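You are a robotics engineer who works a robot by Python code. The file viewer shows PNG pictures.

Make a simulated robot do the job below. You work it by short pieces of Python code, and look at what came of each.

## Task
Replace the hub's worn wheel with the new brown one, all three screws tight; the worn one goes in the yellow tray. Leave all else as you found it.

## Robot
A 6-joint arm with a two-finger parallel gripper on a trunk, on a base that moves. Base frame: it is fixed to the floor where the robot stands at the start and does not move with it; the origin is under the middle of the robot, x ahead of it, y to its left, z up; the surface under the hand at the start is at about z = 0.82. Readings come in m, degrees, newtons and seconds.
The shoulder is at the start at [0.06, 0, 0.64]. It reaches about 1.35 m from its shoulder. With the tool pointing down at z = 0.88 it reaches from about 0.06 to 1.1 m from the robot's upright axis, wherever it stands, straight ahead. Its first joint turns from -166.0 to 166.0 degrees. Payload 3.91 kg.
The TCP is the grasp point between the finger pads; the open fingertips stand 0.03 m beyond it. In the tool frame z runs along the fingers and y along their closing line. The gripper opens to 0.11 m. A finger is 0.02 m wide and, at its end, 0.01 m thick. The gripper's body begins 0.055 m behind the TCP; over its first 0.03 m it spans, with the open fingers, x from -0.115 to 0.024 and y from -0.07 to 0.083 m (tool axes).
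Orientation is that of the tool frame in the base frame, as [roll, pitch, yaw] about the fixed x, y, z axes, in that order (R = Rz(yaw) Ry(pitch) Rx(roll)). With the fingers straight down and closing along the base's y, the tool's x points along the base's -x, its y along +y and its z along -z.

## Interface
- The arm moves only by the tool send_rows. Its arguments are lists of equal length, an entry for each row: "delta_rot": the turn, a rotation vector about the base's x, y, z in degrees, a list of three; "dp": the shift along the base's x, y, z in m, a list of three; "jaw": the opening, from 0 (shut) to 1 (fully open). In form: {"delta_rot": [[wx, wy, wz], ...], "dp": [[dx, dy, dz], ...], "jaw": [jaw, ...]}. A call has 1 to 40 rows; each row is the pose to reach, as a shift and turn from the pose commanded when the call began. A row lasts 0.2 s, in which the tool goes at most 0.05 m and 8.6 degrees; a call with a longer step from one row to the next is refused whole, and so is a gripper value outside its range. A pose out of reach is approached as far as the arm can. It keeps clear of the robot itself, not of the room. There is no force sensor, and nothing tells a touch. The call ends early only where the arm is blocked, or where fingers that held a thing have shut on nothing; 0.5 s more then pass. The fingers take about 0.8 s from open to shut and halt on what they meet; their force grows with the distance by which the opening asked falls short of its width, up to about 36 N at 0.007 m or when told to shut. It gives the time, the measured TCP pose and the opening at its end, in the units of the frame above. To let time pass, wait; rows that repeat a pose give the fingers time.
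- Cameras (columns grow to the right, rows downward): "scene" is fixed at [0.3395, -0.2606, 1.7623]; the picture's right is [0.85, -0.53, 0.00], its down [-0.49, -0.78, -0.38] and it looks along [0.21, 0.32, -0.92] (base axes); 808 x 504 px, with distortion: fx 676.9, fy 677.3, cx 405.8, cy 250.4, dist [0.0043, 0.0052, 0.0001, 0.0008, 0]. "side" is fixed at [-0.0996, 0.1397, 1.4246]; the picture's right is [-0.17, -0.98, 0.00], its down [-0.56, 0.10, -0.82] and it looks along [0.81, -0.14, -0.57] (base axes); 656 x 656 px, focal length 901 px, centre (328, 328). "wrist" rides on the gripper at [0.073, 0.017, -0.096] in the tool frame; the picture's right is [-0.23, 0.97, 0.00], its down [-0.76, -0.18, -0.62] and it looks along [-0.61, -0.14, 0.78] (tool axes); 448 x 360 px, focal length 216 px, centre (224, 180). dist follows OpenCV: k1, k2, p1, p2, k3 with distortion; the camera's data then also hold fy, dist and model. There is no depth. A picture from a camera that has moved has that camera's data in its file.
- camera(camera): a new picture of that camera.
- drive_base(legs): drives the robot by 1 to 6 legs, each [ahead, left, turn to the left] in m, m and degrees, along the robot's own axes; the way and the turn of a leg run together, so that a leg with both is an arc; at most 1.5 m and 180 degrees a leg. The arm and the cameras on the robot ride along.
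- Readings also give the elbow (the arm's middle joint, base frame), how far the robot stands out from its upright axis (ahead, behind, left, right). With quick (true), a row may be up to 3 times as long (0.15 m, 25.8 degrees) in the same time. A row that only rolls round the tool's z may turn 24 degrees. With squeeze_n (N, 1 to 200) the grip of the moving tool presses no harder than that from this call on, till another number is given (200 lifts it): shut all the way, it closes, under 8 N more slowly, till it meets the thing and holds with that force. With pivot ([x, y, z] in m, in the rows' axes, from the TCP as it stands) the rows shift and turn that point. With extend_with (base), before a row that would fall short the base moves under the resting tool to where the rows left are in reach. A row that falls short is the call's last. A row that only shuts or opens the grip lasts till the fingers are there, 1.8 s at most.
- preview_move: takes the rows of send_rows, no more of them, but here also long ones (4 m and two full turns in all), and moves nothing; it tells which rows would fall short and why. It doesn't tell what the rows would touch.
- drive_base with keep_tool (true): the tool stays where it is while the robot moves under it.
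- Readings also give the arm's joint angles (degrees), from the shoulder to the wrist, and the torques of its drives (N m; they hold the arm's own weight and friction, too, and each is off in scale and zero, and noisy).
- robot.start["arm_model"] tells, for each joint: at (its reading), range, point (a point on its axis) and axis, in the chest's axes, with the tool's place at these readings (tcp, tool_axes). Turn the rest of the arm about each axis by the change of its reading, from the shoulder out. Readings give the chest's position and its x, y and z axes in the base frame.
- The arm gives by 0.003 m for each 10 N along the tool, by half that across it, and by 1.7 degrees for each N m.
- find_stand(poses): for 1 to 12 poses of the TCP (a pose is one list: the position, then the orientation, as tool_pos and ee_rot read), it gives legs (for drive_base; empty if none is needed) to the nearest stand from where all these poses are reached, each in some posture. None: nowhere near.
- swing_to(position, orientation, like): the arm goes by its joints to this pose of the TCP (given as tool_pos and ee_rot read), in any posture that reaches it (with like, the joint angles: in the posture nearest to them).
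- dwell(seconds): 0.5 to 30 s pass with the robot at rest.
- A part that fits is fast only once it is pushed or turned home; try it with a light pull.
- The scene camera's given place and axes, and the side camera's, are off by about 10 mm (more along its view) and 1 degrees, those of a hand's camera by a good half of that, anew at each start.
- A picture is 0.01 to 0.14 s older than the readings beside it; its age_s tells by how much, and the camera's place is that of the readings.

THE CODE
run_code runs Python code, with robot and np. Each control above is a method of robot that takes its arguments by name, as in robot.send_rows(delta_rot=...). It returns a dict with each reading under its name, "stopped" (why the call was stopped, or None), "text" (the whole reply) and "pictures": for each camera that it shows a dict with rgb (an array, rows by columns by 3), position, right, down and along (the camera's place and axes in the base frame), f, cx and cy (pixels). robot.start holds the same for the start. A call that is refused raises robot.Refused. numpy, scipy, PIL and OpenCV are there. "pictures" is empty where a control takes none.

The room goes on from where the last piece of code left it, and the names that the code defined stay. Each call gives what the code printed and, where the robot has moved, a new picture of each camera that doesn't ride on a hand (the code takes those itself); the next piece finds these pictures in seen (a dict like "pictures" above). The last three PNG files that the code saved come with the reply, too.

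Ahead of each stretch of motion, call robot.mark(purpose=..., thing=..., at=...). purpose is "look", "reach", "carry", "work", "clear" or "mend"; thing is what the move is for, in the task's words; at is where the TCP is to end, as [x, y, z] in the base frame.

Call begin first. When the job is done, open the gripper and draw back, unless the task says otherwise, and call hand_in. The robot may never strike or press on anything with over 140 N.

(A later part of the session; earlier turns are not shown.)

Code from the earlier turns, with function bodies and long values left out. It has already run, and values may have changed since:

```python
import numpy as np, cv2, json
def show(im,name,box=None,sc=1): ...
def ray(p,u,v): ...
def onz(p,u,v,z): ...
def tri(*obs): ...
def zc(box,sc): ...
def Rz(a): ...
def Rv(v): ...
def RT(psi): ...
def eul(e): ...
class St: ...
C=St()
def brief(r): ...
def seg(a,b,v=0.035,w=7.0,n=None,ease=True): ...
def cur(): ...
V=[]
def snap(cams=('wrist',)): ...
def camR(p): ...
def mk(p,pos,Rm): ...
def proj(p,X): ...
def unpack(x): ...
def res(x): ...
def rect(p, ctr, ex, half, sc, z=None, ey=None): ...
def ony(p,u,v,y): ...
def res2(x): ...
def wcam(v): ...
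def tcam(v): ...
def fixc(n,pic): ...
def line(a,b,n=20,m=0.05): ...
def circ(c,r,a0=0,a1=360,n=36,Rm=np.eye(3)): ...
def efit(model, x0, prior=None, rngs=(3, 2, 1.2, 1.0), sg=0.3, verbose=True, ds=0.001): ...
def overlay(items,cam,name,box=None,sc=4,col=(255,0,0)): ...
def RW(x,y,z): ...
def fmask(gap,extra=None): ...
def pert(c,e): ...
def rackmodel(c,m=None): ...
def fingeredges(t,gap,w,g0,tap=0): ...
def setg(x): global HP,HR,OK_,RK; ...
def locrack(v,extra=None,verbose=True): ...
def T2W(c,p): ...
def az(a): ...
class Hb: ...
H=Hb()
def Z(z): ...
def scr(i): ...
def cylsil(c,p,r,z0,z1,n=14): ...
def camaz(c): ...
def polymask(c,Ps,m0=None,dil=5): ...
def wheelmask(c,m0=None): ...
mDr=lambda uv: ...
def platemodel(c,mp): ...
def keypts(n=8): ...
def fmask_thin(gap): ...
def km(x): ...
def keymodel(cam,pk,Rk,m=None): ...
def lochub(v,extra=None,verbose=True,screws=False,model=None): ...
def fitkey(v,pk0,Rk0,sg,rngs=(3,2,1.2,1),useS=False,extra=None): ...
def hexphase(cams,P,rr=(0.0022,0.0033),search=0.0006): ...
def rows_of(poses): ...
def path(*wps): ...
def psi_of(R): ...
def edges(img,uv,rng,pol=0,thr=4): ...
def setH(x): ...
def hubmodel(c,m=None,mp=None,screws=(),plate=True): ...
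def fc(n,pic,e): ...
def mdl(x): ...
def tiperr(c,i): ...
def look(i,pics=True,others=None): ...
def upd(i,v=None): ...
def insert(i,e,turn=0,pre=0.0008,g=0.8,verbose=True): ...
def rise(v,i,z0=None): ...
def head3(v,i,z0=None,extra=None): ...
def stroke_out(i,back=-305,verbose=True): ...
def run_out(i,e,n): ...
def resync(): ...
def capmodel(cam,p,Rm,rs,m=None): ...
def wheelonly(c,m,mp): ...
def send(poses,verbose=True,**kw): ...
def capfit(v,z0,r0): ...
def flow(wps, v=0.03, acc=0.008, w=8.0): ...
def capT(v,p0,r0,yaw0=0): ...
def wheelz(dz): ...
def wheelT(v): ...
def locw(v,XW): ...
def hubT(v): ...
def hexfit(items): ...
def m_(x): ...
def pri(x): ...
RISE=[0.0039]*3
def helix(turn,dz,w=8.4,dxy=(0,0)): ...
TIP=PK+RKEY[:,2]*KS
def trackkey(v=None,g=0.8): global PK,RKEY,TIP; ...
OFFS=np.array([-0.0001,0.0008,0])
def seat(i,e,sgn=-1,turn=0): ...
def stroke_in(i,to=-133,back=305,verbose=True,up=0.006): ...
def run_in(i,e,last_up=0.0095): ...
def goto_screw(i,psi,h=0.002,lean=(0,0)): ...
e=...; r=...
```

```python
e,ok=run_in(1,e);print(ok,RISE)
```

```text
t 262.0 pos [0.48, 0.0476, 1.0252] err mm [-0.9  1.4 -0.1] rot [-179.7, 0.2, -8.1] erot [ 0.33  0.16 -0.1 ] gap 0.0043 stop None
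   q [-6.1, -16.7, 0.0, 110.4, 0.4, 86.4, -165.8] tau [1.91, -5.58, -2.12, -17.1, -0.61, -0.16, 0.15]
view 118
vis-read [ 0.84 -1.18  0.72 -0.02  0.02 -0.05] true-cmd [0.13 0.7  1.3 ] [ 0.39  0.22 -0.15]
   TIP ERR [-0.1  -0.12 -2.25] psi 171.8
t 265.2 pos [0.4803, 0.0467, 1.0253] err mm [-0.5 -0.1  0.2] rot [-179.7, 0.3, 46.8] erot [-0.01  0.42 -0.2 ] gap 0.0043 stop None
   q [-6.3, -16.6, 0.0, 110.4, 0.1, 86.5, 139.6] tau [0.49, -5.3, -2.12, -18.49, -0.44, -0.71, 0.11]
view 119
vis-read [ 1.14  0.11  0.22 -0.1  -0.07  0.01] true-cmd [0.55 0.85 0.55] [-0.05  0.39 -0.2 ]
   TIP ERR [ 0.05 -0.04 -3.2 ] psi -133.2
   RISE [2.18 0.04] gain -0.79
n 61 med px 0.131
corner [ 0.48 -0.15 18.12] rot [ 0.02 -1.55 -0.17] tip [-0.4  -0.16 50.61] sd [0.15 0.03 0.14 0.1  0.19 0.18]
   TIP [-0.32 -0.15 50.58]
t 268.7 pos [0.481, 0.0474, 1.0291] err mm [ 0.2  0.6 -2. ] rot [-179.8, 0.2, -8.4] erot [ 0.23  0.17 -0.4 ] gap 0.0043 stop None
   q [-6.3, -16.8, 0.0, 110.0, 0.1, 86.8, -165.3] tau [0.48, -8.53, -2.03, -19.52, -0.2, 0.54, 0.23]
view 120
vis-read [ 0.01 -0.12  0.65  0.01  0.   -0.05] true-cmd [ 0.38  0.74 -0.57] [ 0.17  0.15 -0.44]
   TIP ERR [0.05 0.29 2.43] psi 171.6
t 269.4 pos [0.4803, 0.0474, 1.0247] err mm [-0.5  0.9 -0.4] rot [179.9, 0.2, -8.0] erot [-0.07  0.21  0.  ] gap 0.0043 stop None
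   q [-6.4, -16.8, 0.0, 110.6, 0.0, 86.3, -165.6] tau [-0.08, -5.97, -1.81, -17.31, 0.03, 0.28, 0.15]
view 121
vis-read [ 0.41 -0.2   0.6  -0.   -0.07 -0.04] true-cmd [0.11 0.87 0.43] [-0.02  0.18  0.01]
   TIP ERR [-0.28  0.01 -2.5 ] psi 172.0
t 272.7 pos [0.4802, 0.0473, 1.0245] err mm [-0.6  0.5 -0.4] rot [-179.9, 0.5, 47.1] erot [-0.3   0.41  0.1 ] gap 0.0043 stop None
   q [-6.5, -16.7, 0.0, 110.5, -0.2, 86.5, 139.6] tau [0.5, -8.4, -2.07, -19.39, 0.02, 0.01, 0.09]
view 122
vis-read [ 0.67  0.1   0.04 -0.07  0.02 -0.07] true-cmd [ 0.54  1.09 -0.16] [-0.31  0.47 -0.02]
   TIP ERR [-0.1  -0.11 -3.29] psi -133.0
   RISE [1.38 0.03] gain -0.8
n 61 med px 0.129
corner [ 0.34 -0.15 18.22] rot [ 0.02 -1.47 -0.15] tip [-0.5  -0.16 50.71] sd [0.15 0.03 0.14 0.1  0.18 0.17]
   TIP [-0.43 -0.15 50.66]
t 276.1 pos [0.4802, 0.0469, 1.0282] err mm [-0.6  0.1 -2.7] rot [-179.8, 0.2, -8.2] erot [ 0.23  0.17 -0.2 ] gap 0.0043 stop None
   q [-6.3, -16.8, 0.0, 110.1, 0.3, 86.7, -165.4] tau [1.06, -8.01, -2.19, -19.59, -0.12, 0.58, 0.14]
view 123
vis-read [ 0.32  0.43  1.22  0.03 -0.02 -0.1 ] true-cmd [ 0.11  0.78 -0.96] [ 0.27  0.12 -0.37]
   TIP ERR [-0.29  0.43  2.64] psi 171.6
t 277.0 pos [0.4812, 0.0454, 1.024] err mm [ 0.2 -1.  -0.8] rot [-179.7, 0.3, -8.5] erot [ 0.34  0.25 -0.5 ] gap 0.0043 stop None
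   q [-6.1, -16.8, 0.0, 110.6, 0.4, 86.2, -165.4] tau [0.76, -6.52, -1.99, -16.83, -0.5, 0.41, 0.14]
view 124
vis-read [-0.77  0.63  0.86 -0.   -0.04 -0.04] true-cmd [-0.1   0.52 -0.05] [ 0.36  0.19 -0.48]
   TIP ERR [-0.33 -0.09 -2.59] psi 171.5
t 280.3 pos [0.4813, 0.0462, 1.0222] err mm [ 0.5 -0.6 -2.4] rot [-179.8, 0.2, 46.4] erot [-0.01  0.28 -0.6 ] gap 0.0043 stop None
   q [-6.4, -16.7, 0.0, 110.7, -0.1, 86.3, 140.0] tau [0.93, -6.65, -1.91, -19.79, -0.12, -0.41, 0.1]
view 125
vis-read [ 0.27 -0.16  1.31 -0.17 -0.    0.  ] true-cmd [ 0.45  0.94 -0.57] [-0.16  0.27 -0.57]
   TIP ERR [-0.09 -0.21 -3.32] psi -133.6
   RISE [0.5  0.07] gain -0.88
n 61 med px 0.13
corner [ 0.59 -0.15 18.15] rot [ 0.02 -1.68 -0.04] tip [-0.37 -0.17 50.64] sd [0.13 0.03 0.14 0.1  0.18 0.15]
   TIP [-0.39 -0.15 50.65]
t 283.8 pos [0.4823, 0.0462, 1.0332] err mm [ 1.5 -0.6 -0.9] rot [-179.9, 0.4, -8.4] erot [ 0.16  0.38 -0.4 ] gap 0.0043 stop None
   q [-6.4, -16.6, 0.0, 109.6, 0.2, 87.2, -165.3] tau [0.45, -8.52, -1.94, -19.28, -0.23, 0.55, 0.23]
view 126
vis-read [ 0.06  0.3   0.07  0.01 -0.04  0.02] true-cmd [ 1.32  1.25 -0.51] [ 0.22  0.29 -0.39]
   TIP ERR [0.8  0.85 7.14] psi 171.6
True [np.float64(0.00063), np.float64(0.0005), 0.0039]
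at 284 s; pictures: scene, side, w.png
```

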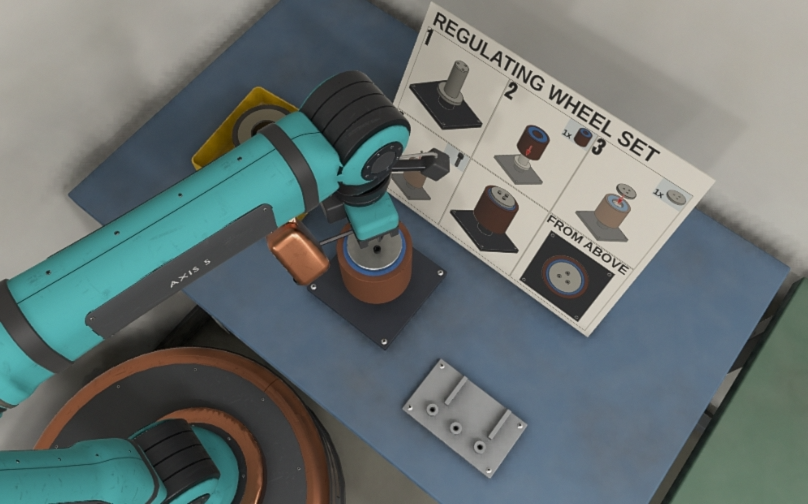

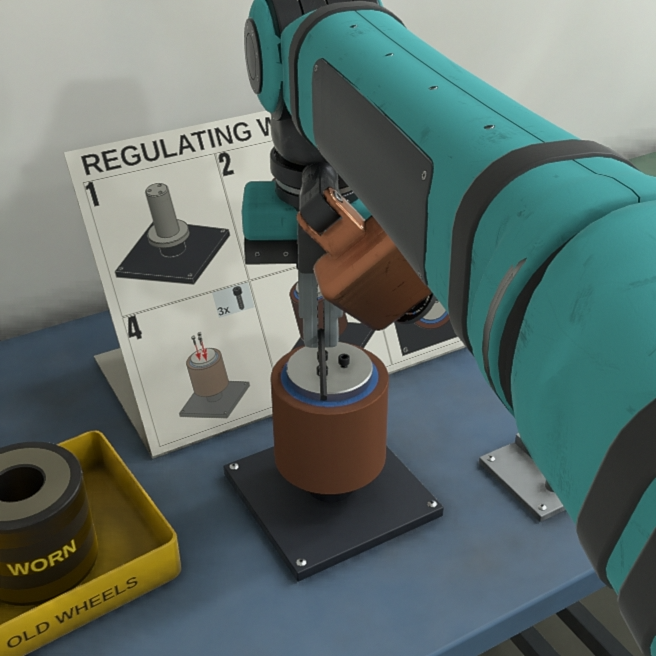

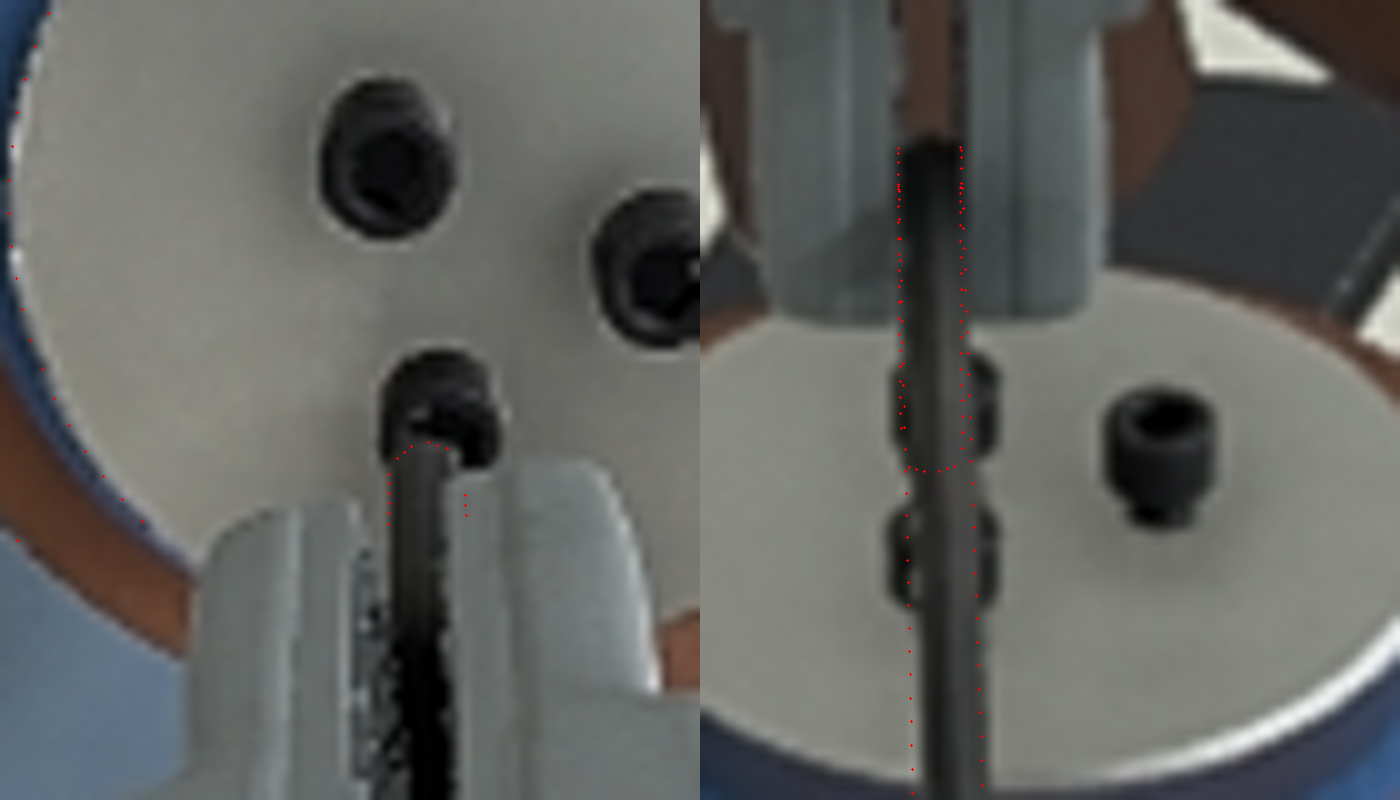

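```python
print(head3(V[-1],2))
e=goto_screw(2,174.5,lean=(-0.25,0.05))
print(head3(V[-1],2))
```

```text
[-0.38  0.16  4.16]
from [0.4808 0.0468 1.0341] to [0.4877 0.027  1.0324]
t 284.6 pos [0.4863, 0.0285, 1.0314] err mm [-1.4  1.5 -2.7] rot [-179.8, 0.3, -5.7] erot [ 0.23  0.28 -0.2 ] gap 0.0043 stop None
   q [-3.6, -16.3, 0.0, 109.4, 0.1, 87.0, -170.7] tau [0.45, -8.73, -2.06, -19.36, -0.2, 0.47, 0.15]
view 127
vis-read [ 0.73 -1.12  1.35 -0.08 -0.07  0.01] true-cmd [-0.4   0.78 -0.85] [ 0.13  0.16 -0.18]
   TIP ERR [-1.1   0.15  3.4 ] psi 174.3
[-0.28  0.13  4.09]
at 285 s; pictures: scene, side, w.png
```

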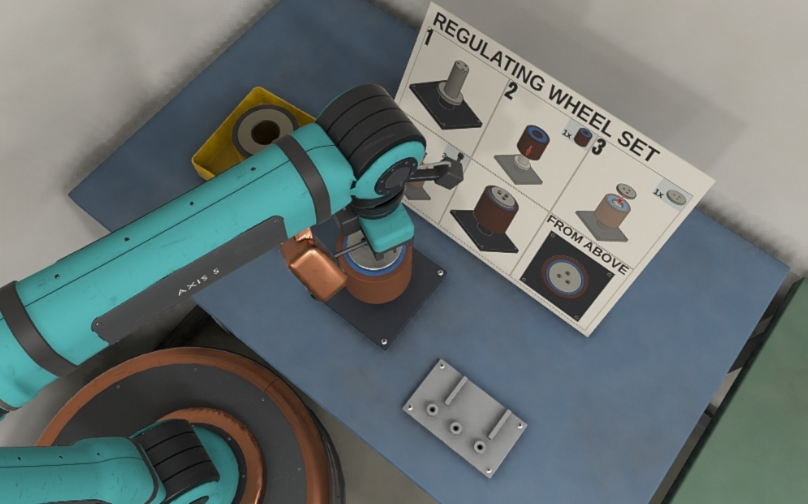

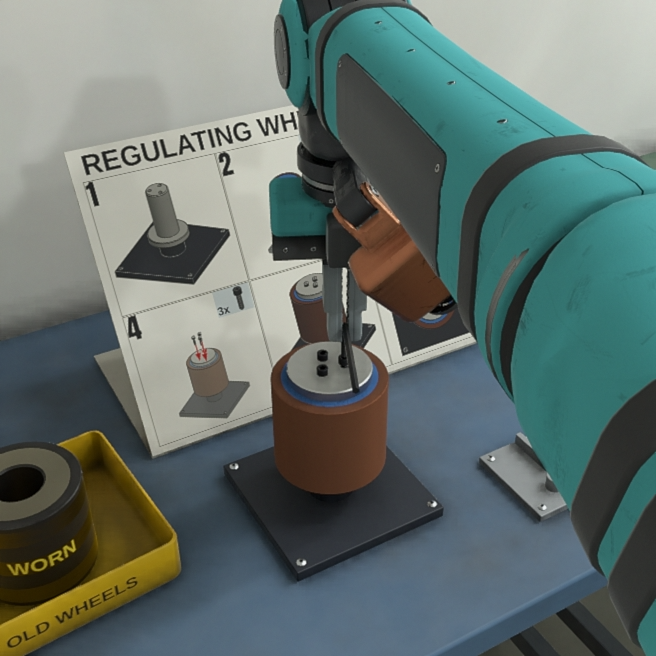

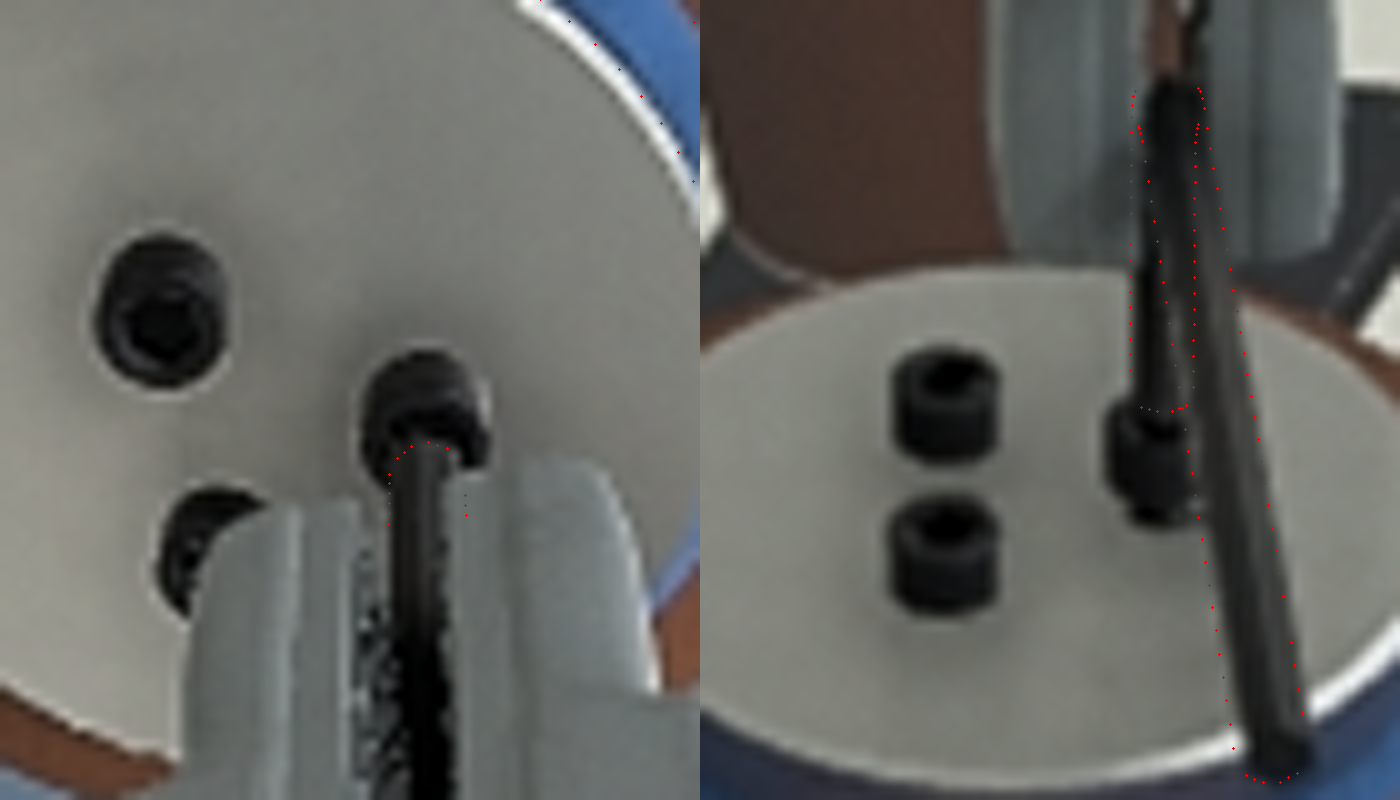

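```python
robot.mark(purpose='work',thing='third screw: seat the hex key and run it in',at=list(scr(2)+Z(H.zt+H.hh+0.0505)))
e=seat(2,e-np.array([-0.28,0.1,0]))
if e[2]<-1.8:
    r=send(helix(-120,-0.0008))
    e=look(2,False);print(rise(V[-1],2,z0=0.0036))
    if not r['stopped'] and e[2]<-1.8:
        e,g,r=stroke_in(2)
```

```text
t 285.4 pos [0.4872, 0.0271, 1.0264] err mm [-1.2  0.1 -0.8] rot [-179.8, 0.3, -5.7] erot [ 0.23  0.28 -0.2 ] gap 0.0043 stop None
   q [-3.6, -16.3, 0.0, 110.0, 0.1, 86.4, -170.8] tau [1.32, -8.08, -1.96, -18.25, -0.41, 0.39, 0.1]
view 128
vis-read [ 1.37 -0.97  0.68 -0.06 -0.06 -0.06] true-cmd [-0.31  0.51  0.33] [ 0.18  0.15 -0.2 ]
   TIP ERR [-0.33 -0.12 -2.32] psi 174.3
t 288.8 pos [0.4872, 0.0274, 1.0261] err mm [-0.4  0.4 -0.3] rot [179.8, -0.2, -125.5] erot [-0.05  0.28 -0.  ] gap 0.0043 stop None
   q [-3.7, -16.2, 0.0, 110.0, -0.2, 86.4, -50.7] tau [0.77, -5.74, -1.99, -18.54, 0.12, -0.78, 0.03]
view 129
vis-read [-0.45  0.38  0.21 -0.1  -0.17  0.04] true-cmd [-0.17  0.98  0.24] [-0.21  0.03  0.08]
   TIP ERR [-0.1   0.01 -3.22] psi 54.6
[3.59 0.11]
t 291.1 pos [0.4882, 0.027, 1.0252] err mm [ 0.2 -0.2 -1. ] rot [-180.0, 0.3, 46.8] erot [-0.22  0.2  -0.2 ] gap 0.0043 stop None
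   q [-3.8, -16.2, 0.0, 110.0, -0.2, 86.4, 136.9] tau [-0.33, -6.31, -1.92, -17.95, 0.05, 0.17, 0.11]
view 130
vis-read [ 0.33  0.45  0.78 -0.06 -0.07  0.04] true-cmd [0.21 0.93 0.33] [-0.22  0.15 -0.17]
   TIP ERR [-0.2  -0.25 -3.32] psi -133.2
   RISE [3.03 0.08] gain -0.87
n 60 med px 0.211
corner [ 0.51 -0.15 18.02] rot [ 0.02 -1.67 -0.18] tip [-0.44 -0.16 50.5 ] sd [0.14 0.03 0.15 0.1  0.18 0.17]
   TIP [-0.42 -0.15 50.56]
t 294.6 pos [0.4885, 0.0274, 1.0303] err mm [ 0.5  0.2 -1.9] rot [-179.9, 0.2, -8.3] erot [ 0.13  0.18 -0.3 ] gap 0.0043 stop None
   q [-3.6, -16.2, 0.0, 109.5, 0.2, 86.8, -168.1] tau [0.45, -8.43, -2.15, -19.45, -0.14, 0.56, 0.19]
view 131
vis-read [-0.14 -0.47  0.68 -0.03 -0.03 -0.09] true-cmd [ 0.42  0.67 -0.77] [ 0.2   0.17 -0.33]
   TIP ERR [-0.02  0.26  2.53] psi 171.7
at 295 s; pictures: scene, side, w.png
```

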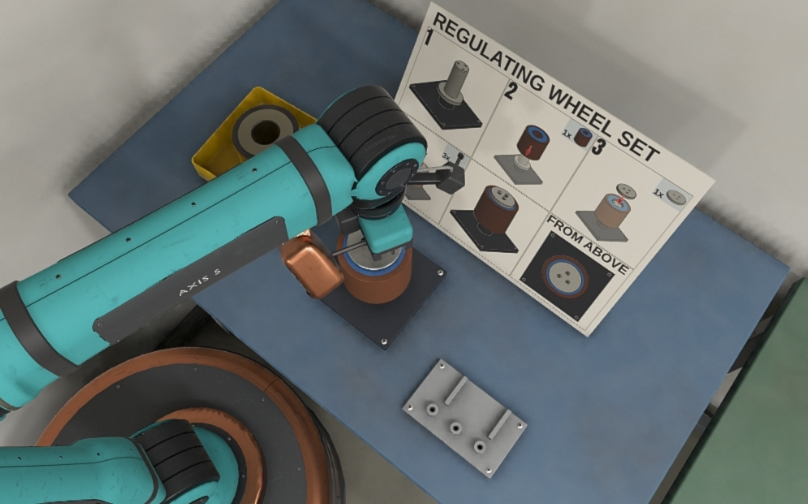

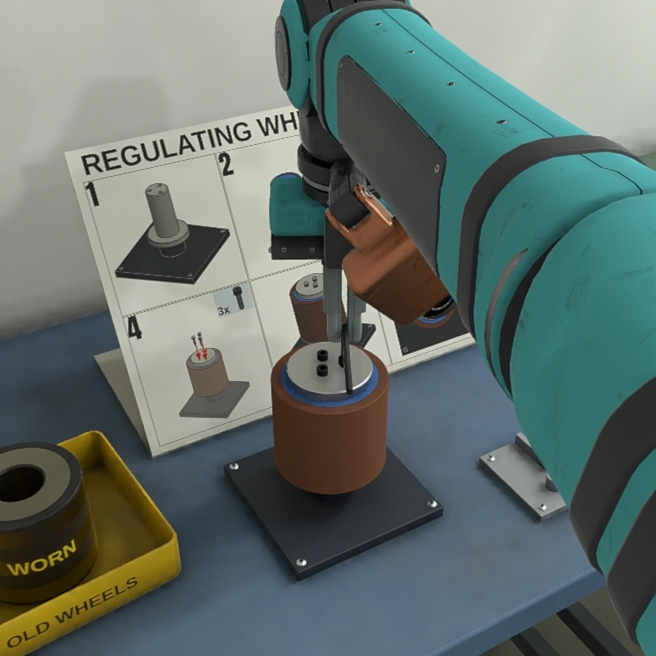

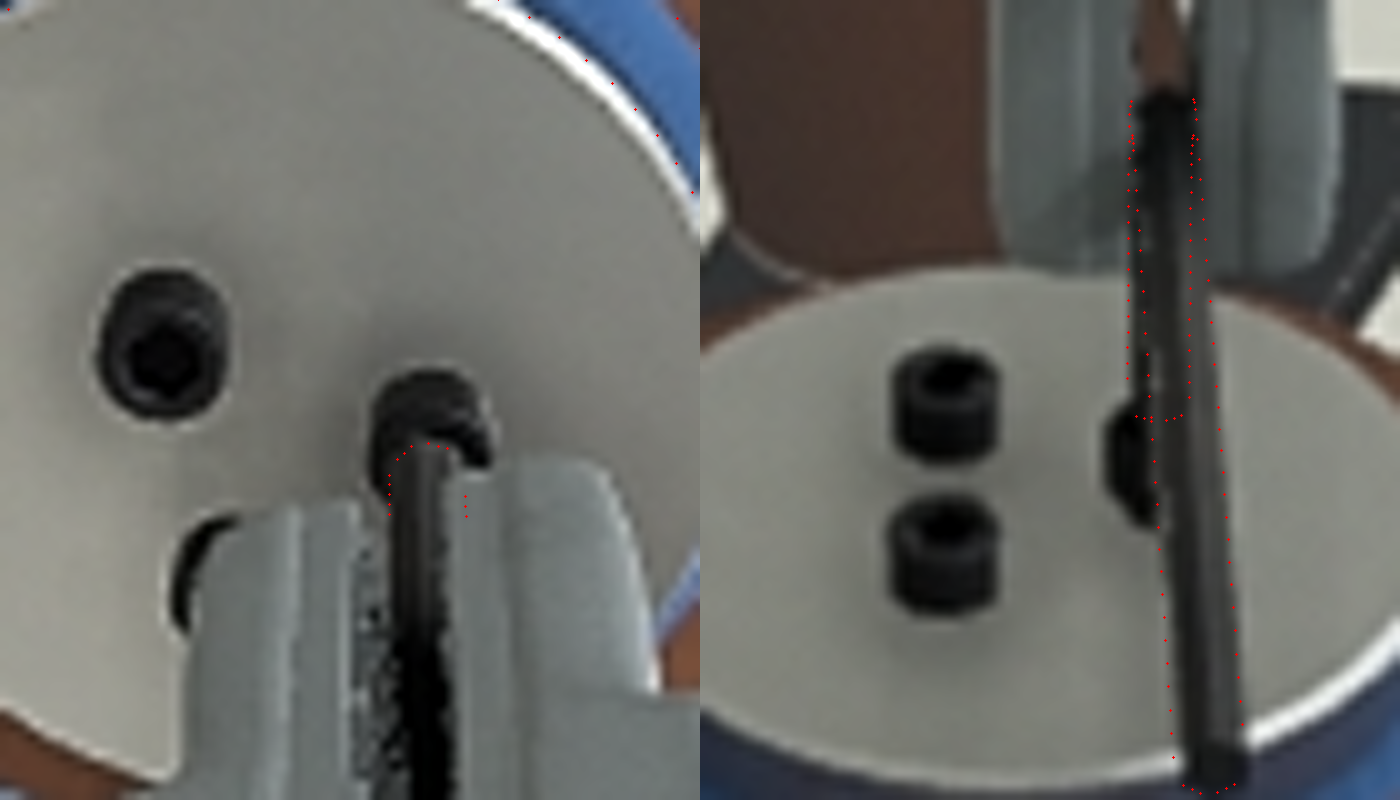

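```python
e,ok=run_in(2,e,last_up=0.006);print(ok,RISE)
```

```text
t 295.5 pos [0.4869, 0.0277, 1.0259] err mm [-1.1  0.7 -0.3] rot [-179.8, 0.3, -8.5] erot [ 0.24  0.27 -0.5 ] gap 0.0043 stop None
   q [-3.5, -16.2, 0.0, 110.0, 0.3, 86.3, -168.0] tau [0.91, -7.55, -2.18, -19.18, -0.58, 0.3, 0.17]
view 132
vis-read [ 0.61 -0.45  1.24  0.01 -0.02 -0.03] true-cmd [0.19 0.37 0.75] [ 0.29  0.21 -0.51]
   TIP ERR [-0.28 -0.16 -1.98] psi 171.5
t 298.7 pos [0.4881, 0.027, 1.0256] err mm [ 0.1 -0.2 -0.4] rot [-180.0, 0.2, 46.7] erot [-0.15  0.14 -0.3 ] gap 0.0043 stop None
   q [-3.8, -16.3, 0.0, 110.2, -0.2, 86.1, 137.1] tau [-0.19, -7.35, -2.05, -19.69, 0.3, 0.42, 0.08]
view 133
vis-read [ 0.27  0.94  0.05 -0.11 -0.09 -0.  ] true-cmd [ 0.04  0.96 -0.2 ] [-0.22  0.02 -0.23]
   TIP ERR [-0.28 -0.24 -3.13] psi -133.2
   RISE [2.27 0.07] gain -0.76
n 60 med px 0.178
corner [ 0.64 -0.15 18.14] rot [ 0.02 -1.6  -0.03] tip [-0.26 -0.16 50.62] sd [0.11 0.03 0.14 0.1  0.16 0.15]
   TIP [-0.33 -0.15 50.6 ]
t 302.2 pos [0.4881, 0.0271, 1.0312] err mm [ 0.1 -0.1 -0.8] rot [-179.9, 0.1, -8.4] erot [ 0.11  0.08 -0.4 ] gap 0.0043 stop None
   q [-3.6, -16.3, 0.0, 109.5, 0.2, 86.7, -168.0] tau [0.34, -8.98, -2.07, -19.05, -0.18, 0.4, 0.18]
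view 134
vis-read [ 0.2   0.31  0.1   0.01 -0.02 -0.05] true-cmd [ 0.32  0.89 -0.56] [ 0.23  0.04 -0.47]
   TIP ERR [0.08 0.49 3.23] psi 171.5
t 303.0 pos [0.489, 0.027, 1.0252] err mm [ 1.1  0.2 -0. ] rot [-180.0, 0.1, -8.4] erot [ 0.01  0.1  -0.4 ] gap 0.0043 stop None
   q [-3.7, -16.2, 0.0, 110.1, 0.0, 86.2, -167.9] tau [0.51, -6.63, -1.79, -16.56, 0.35, 0.01, 0.11]
view 135
vis-read [-0.42 -0.14  0.55 -0.01  0.05 -0.1 ] true-cmd [0.24 1.   0.63] [ 0.04  0.17 -0.44]
   TIP ERR [-0.18  0.04 -2.32] psi 171.6
t 306.3 pos [0.4882, 0.0273, 1.0239] err mm [ 0.2  0.1 -1.1] rot [-179.7, 0.1, 46.8] erot [ 0.13  0.29 -0.2 ] gap 0.0043 stop None
   q [-3.6, -16.1, 0.0, 110.2, 0.1, 86.2, 136.8] tau [0.93, -5.69, -1.87, -18.89, -0.2, -0.59, 0.12]
view 136
vis-read [ 0.59  0.35  0.43 -0.12 -0.12  0.04] true-cmd [ 0.25  0.68 -0.24] [ 0.02  0.24 -0.18]
   TIP ERR [-0.19 -0.25 -3.38] psi -133.2
   RISE [1.34 0.04] gain -0.93
n 67 med px 0.16
corner [ 0.34 -0.15 18.01] rot [ 0.01 -1.78 -0.17] tip [-0.66 -0.15 50.49] sd [0.17 0.03 0.13 0.1  0.18 0.19]
   TIP [-0.53 -0.15 50.53]
t 309.7 pos [0.488, 0.0283, 1.0296] err mm [ 0.   1.1 -1.4] rot [-179.6, 0.1, -8.2] erot [ 0.41  0.04 -0.2 ] gap 0.0043 stop None
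   q [-3.7, -16.3, 0.0, 109.7, 0.3, 86.6, -168.3] tau [0.49, -8.48, -1.9, -19.52, -0.13, 0.41, 0.17]
view 137
vis-read [ 0.83 -0.63  0.59 -0.07 -0.    0.01] true-cmd [ 0.21  1.78 -0.46] [ 0.34  0.01 -0.1 ]
   TIP ERR [-0.21  1.5   3.39] psi 171.9
t 310.7 pos [0.4882, 0.0269, 1.0233] err mm [ 0.1  0.9 -0.8] rot [-179.6, 0.3, -8.2] erot [ 0.44  0.24 -0.2 ] gap 0.0043 stop None
   q [-3.3, -16.2, 0.0, 110.2, 0.5, 86.1, -168.5] tau [2.01, -5.66, -1.75, -18.56, -0.72, -0.22, 0.1]
view 138
vis-read [-0.11 -0.32  0.64  0.08  0.   -0.09] true-cmd [-0.03  1.16  0.87] [ 0.54  0.24 -0.23]
   TIP ERR [-0.47 -0.14 -2.16] psi 171.8
t 313.9 pos [0.4886, 0.0284, 1.0233] err mm [ 0.6  1.2 -0.6] rot [-179.8, 0.2, 46.7] erot [-0.01  0.28 -0.3 ] gap 0.0043 stop None
   q [-3.7, -16.1, 0.0, 110.2, 0.0, 86.2, 137.0] tau [1.13, -6.92, -2.0, -20.18, -0.26, -0.58, 0.1]
view 139
vis-read [ 0.04 -0.38  0.45 -0.19 -0.04  0.04] true-cmd [ 0.34  0.76 -0.05] [-0.15  0.3  -0.26]
   TIP ERR [-0.3  -0.45 -3.29] psi -133.3
   RISE [0.52 0.03] gain -0.82
n 67 med px 0.128
corner [ 0.47 -0.15 18.05] rot [ 0.02 -1.56 -0.05] tip [-0.41 -0.16 50.54] sd [0.14 0.03 0.13 0.1  0.17 0.16]
   TIP [-0.46 -0.15 50.54]
t 317.3 pos [0.4873, 0.0294, 1.0286] err mm [-0.7  2.2 -1.3] rot [179.9, 0.3, -8.3] erot [-0.06  0.31 -0.3 ] gap 0.0043 stop None
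   q [-3.8, -16.2, 0.0, 109.6, -0.1, 86.7, -167.9] tau [0.8, -8.69, -1.93, -19.19, -0.21, 0.55, 0.18]
view 140
vis-read [ 0.88 -0.58  0.7  -0.03 -0.02 -0.05] true-cmd [ 0.58  1.32 -0.32] [-0.1   0.26 -0.3 ]
   TIP ERR [0.01 0.65 3.26] psi 171.7
True [np.float64(0.00063), np.float64(0.0005), np.float64(0.0005200000000000001)]
at 317 s; pictures: scene, side, w.png
```

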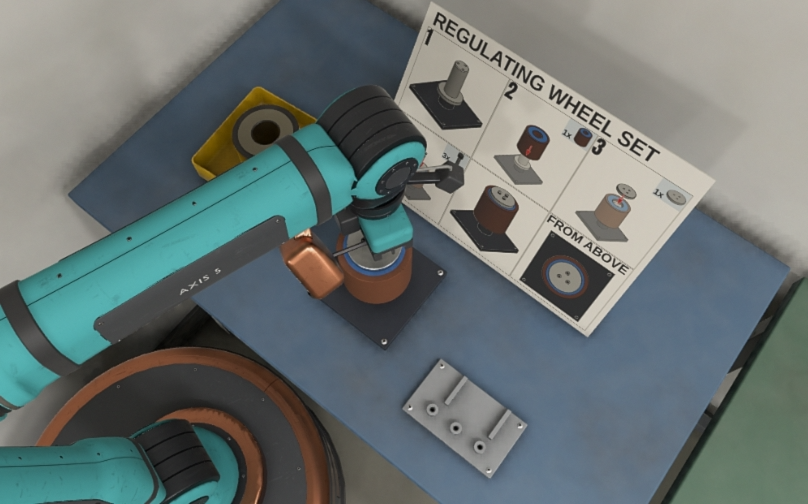

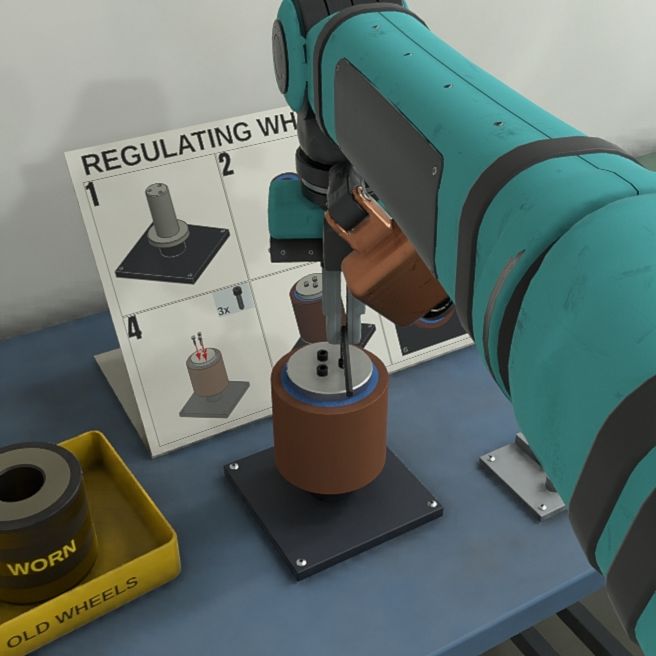

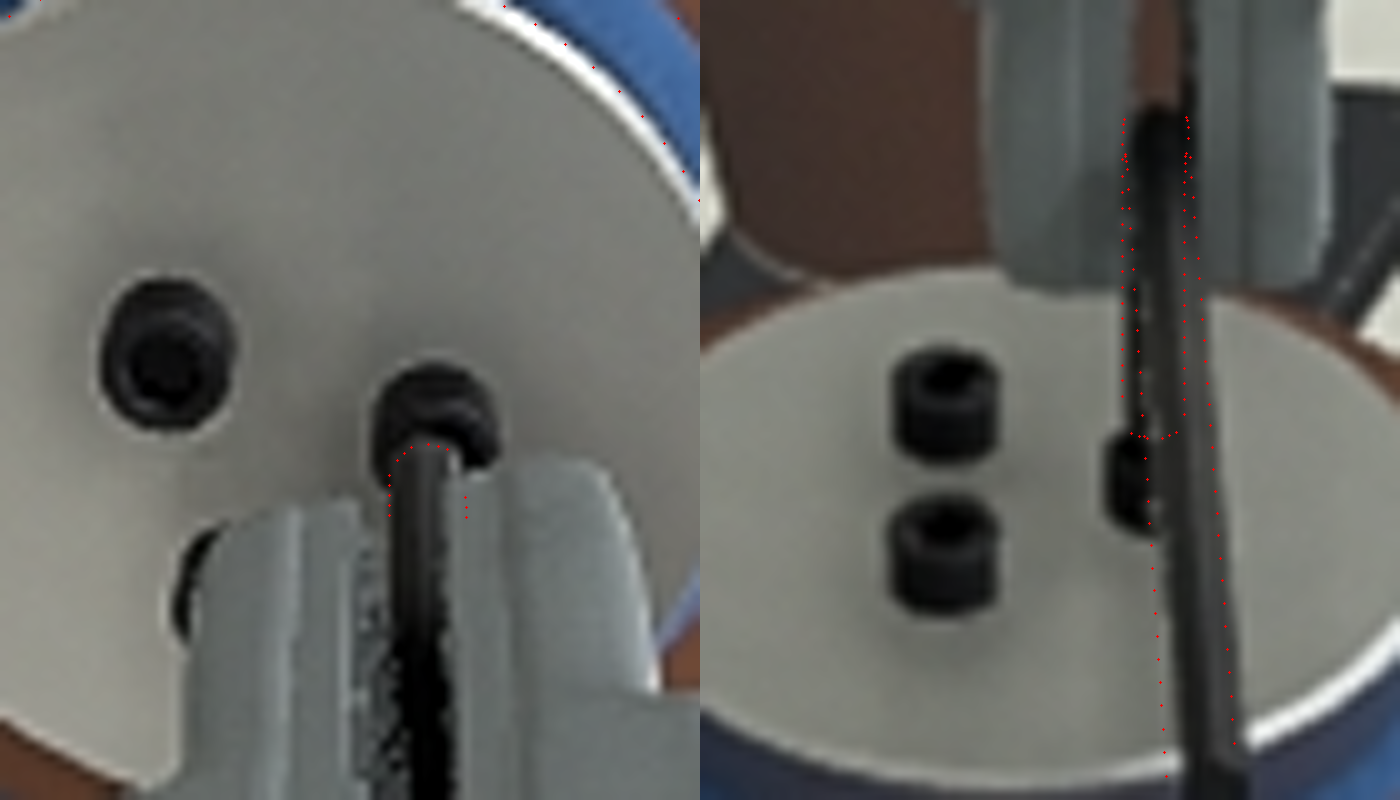

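```python
robot.mark(purpose='work',thing='third screw: tighten it with the hex key',at=list(scr(2)+Z(H.zt+H.hh+0.047)))
upd.d=-0.0004
def state(i):
    r=C.last;e=look(i,False);x=rise(V[-1],i,z0=max(RISE[i],0));print('   psi cmd',round(psi_of(C.R),1),'rise',x,'tau6',r['joint torques'][6],'gap',r['finger_gap']);return e
e=seat(2,e)
if e[2]<-1.8:
    p=np.r_[(scr(2)-OFFS)[:2],C.p[2]-0.0005]
    r=send(path(dict(p=p,turn=-8,n=1),dict(turn=5-psi_of(C.R)+8)))
    RISE[2]=0.0001;e=state(2)
```

```text
t 318.2 pos [0.4886, 0.027, 1.0229] err mm [ 0.6  0.3 -0.3] rot [-179.9, 0.5, -8.5] erot [ 0.17  0.48 -0.5 ] gap 0.0043 stop None
   q [-3.6, -16.1, 0.0, 110.2, 0.1, 86.3, -168.1] tau [1.67, -5.99, -2.23, -18.09, -1.12, -0.31, 0.23]
view 141
vis-read [-0.21 -0.19  1.12 -0.07 -0.07  0.03] true-cmd [0.34 0.8  0.91] [ 0.09  0.45 -0.42]
   TIP ERR [-0.39 -0.22 -2.26] psi 171.6
t 320.2 pos [0.4887, 0.0271, 1.0224] err mm [ 0.7 -0.1 -0.3] rot [179.8, -0.5, -175.0] erot [ 0.16  0.52 -0.  ] gap 0.0043 stop None
   q [-3.6, -16.1, 0.0, 110.2, 0.2, 86.2, -1.5] tau [1.02, -5.99, -1.77, -18.56, -0.17, -1.06, 0.08]
view 142
vis-read [-1.55  1.62  0.6  -0.07 -0.19  0.11] true-cmd [-0.23  0.77  0.52] [0.01 0.29 0.11]
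   TIP ERR [ 0.08 -0.13 -2.75] psi 5.1
   psi cmd 5.0 rise [0.17 0.03] tau6 0.08 gap 0.0043
at 320 s; pictures: scene, side, w.png
```

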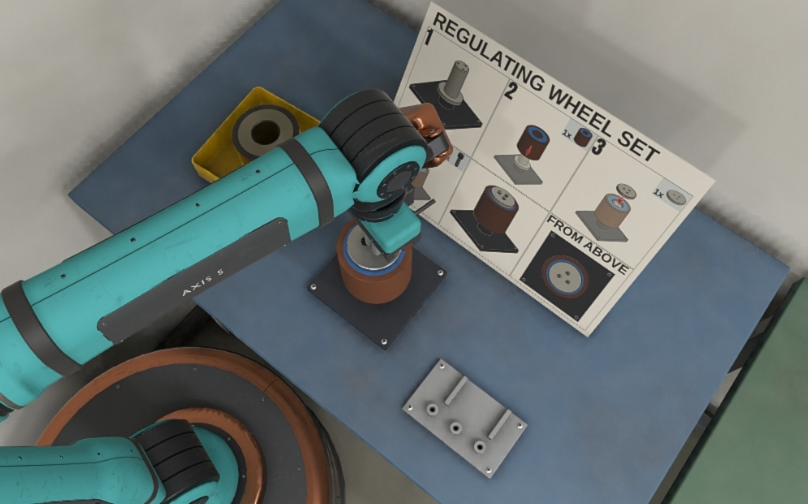

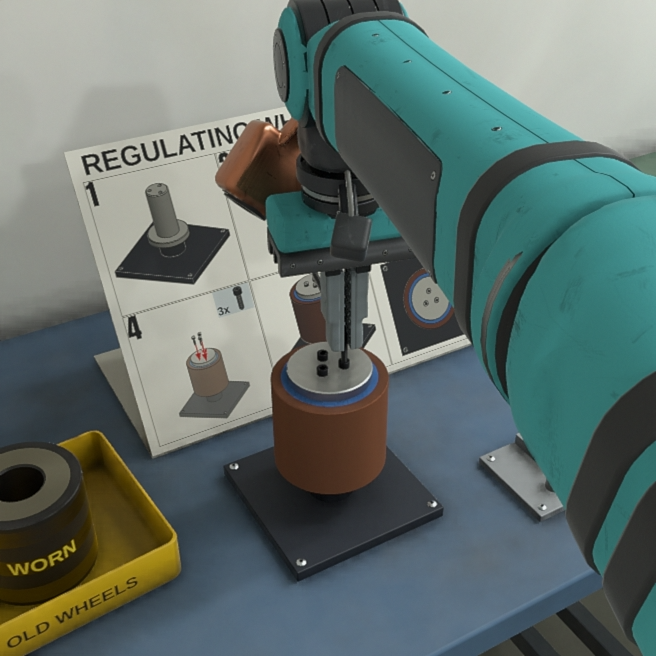

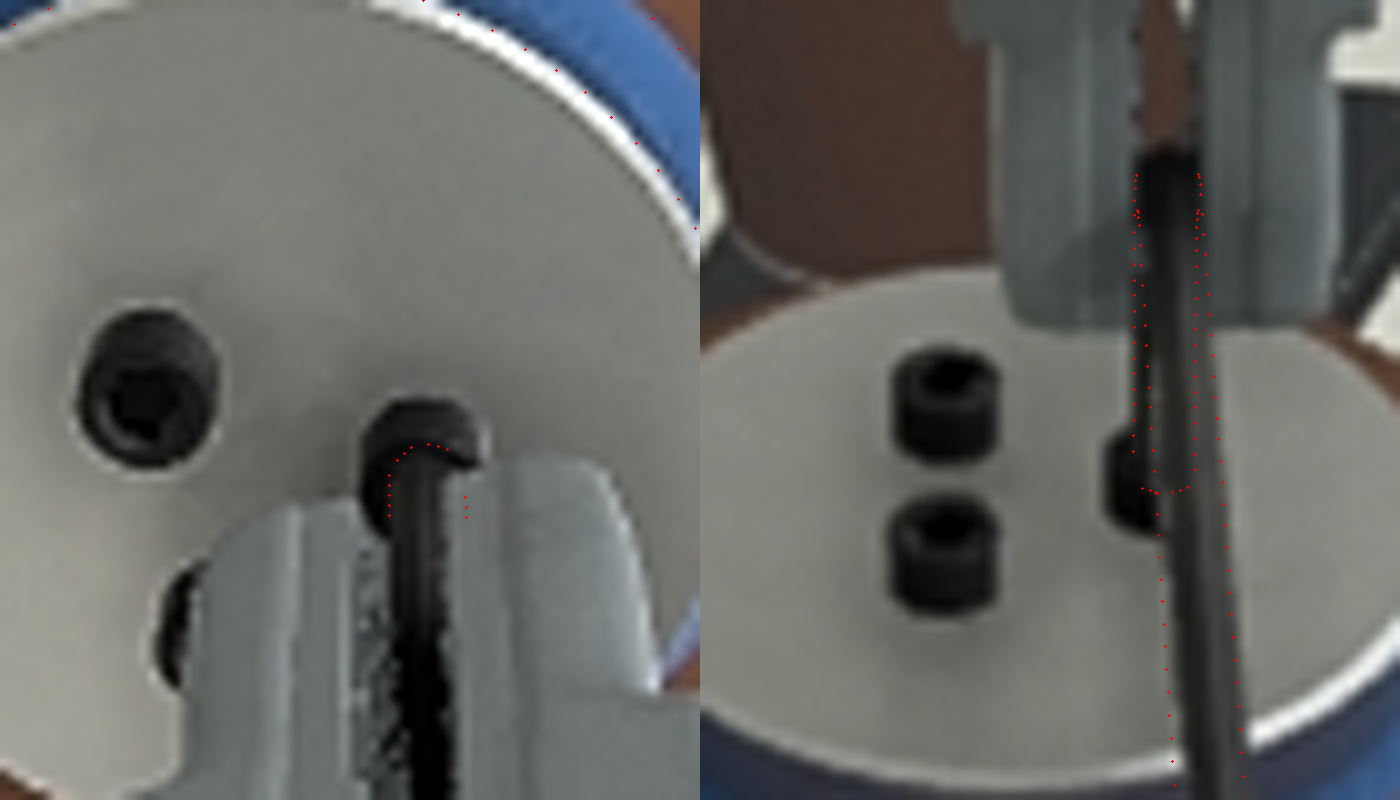

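```python
def snug(i,step=-15,lim=0.22,maxn=8):
    for k in range(maxn):
        r=send(path(dict(turn=step,n=max(1,int(np.ceil(abs(step)/8))))))
        e=state(i)
        if r['stopped'] or abs(r['joint torques'][6]-0.1)>lim-0.1 or r['finger_gap']>0.0046 or e[2]>-1.8: break
    return e
e=snug(2)
```

```text
t 321.0 pos [0.4874, 0.027, 1.0229] err mm [-0.6 -0.2  0.2] rot [180.0, -0.2, 170.0] erot [0.03 0.2  0.  ] gap 0.0043 stop None
   q [-3.7, -16.2, 0.0, 110.4, 0.0, 85.9, 13.8] tau [0.41, -5.55, -1.82, -18.94, -0.32, -0.93, 0.08]
view 143
vis-read [ 0.18  0.74 -0.22 -0.09 -0.21 -0.01] true-cmd [-0.51  0.95  0.5 ] [-0.12 -0.09 -0.08]
   TIP ERR [ 0.1  -0.18 -2.76] psi -10.1
   psi cmd -10.0 rise [0.12 0.04] tau6 0.08 gap 0.0043
t 321.9 pos [0.4876, 0.0271, 1.0229] err mm [-0.4 -0.1  0.2] rot [-179.7, -0.2, 154.9] erot [-0.19  0.31 -0.1 ] gap 0.0043 stop None
   q [-3.7, -16.2, 0.0, 110.3, -0.1, 86.1, 28.8] tau [1.87, -6.89, -2.11, -18.43, -0.65, -0.27, 0.06]
view 144
vis-read [-0.25  1.02 -0.15 -0.07 -0.28  0.11] true-cmd [-0.4   1.07  0.31] [-0.28  0.03  0.01]
   TIP ERR [ 0.03 -0.31 -2.95] psi -25.0
   psi cmd -25.0 rise [0.06 0.03] tau6 0.06 gap 0.0043
t 322.7 pos [0.4875, 0.0271, 1.0228] err mm [-0.5 -0.1  0.1] rot [-179.8, -0.1, 139.9] erot [-0.09  0.21 -0.1 ] gap 0.0043 stop None
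   q [-3.7, -16.2, 0.0, 110.4, -0.1, 86.0, 43.8] tau [1.76, -6.4, -2.08, -18.37, -0.62, -0.27, 0.11]
view 145
vis-read [-0.09  1.25  0.04 -0.12 -0.26  0.07] true-cmd [-0.41  1.14  0.46] [-0.27 -0.02  0.  ]
   TIP ERR [-0.04 -0.31 -2.8 ] psi -40.0
   psi cmd -40.0 rise [0.03 0.03] tau6 0.11 gap 0.0043
t 323.5 pos [0.4878, 0.0271, 1.0228] err mm [-0.2 -0.1  0.1] rot [-179.4, -0.3, 124.8] erot [-0.1   0.66 -0.2 ] gap 0.0043 stop None
   q [-3.8, -16.0, 0.0, 110.2, -0.2, 86.3, 59.0] tau [0.73, -5.83, -2.12, -19.17, -0.33, -0.74, 0.08]
view 146
vis-read [ 0.31  0.78  0.33 -0.21 -0.29  0.07] true-cmd [-0.02  1.26  0.52] [-0.36  0.31 -0.12]
   TIP ERR [-0.06 -0.32 -2.74] psi -55.1
   psi cmd -55.0 rise [-0.01  0.02] tau6 0.08 gap 0.0043
t 324.3 pos [0.4875, 0.0273, 1.0228] err mm [-0.5  0.1  0.1] rot [-179.8, 0.4, 109.8] erot [-0.44  0.05 -0.2 ] gap 0.0043 stop None
   q [-3.9, -16.2, 0.0, 110.4, -0.4, 85.9, 74.1] tau [-0.34, -6.22, -1.94, -18.2, 0.09, -0.09, 0.11]
view 147
vis-read [ 0.87  1.25 -0.32 -0.07 -0.14 -0.02] true-cmd [-0.16  1.34  0.43] [-0.49 -0.04 -0.19]
   TIP ERR [-0.02 -0.38 -2.83] psi -70.2
   psi cmd -70.0 rise [0.02 0.04] tau6 0.11 gap 0.0043
t 325.1 pos [0.4875, 0.0268, 1.0227] err mm [-0.5 -0.4  0. ] rot [-179.6, 0.1, 95.0] erot [-0.13  0.39 -0.  ] gap 0.0043 stop None
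   q [-3.7, -16.2, 0.0, 110.3, -0.1, 86.1, 88.6] tau [-0.67, -6.34, -1.86, -18.36, 0.26, -0.19, 0.22]
view 148
vis-read [ 0.85  1.32  0.19 -0.07 -0.12 -0.04] true-cmd [-0.12  0.85  0.43] [-0.17  0.28 -0.03]
   TIP ERR [-0.37 -0.58 -2.83] psi -85.0
   psi cmd -85.0 rise [0.02 0.02] tau6 0.22 gap 0.0043
t 325.9 pos [0.4872, 0.0268, 1.0227] err mm [-0.8 -0.4  0. ] rot [-179.8, 0.1, 80.6] erot [-0.06  0.21  0.6 ] gap 0.0044 stop None
   q [-3.7, -16.3, 0.0, 110.4, -0.1, 85.9, 103.2] tau [-0.49, -7.82, -1.97, -19.74, 0.1, -0.02, 0.35]
view 149
vis-read [ 0.85  1.21  0.04 -0.07 -0.2   0.04] true-cmd [-0.29  0.85  0.69] [-0.15  0.06  0.61]
   TIP ERR [-0.46 -0.51 -2.57] psi -99.4
   psi cmd -100.0 rise [0.01 0.01] tau6 0.35 gap 0.0044
at 326 s; pictures: scene, side
```

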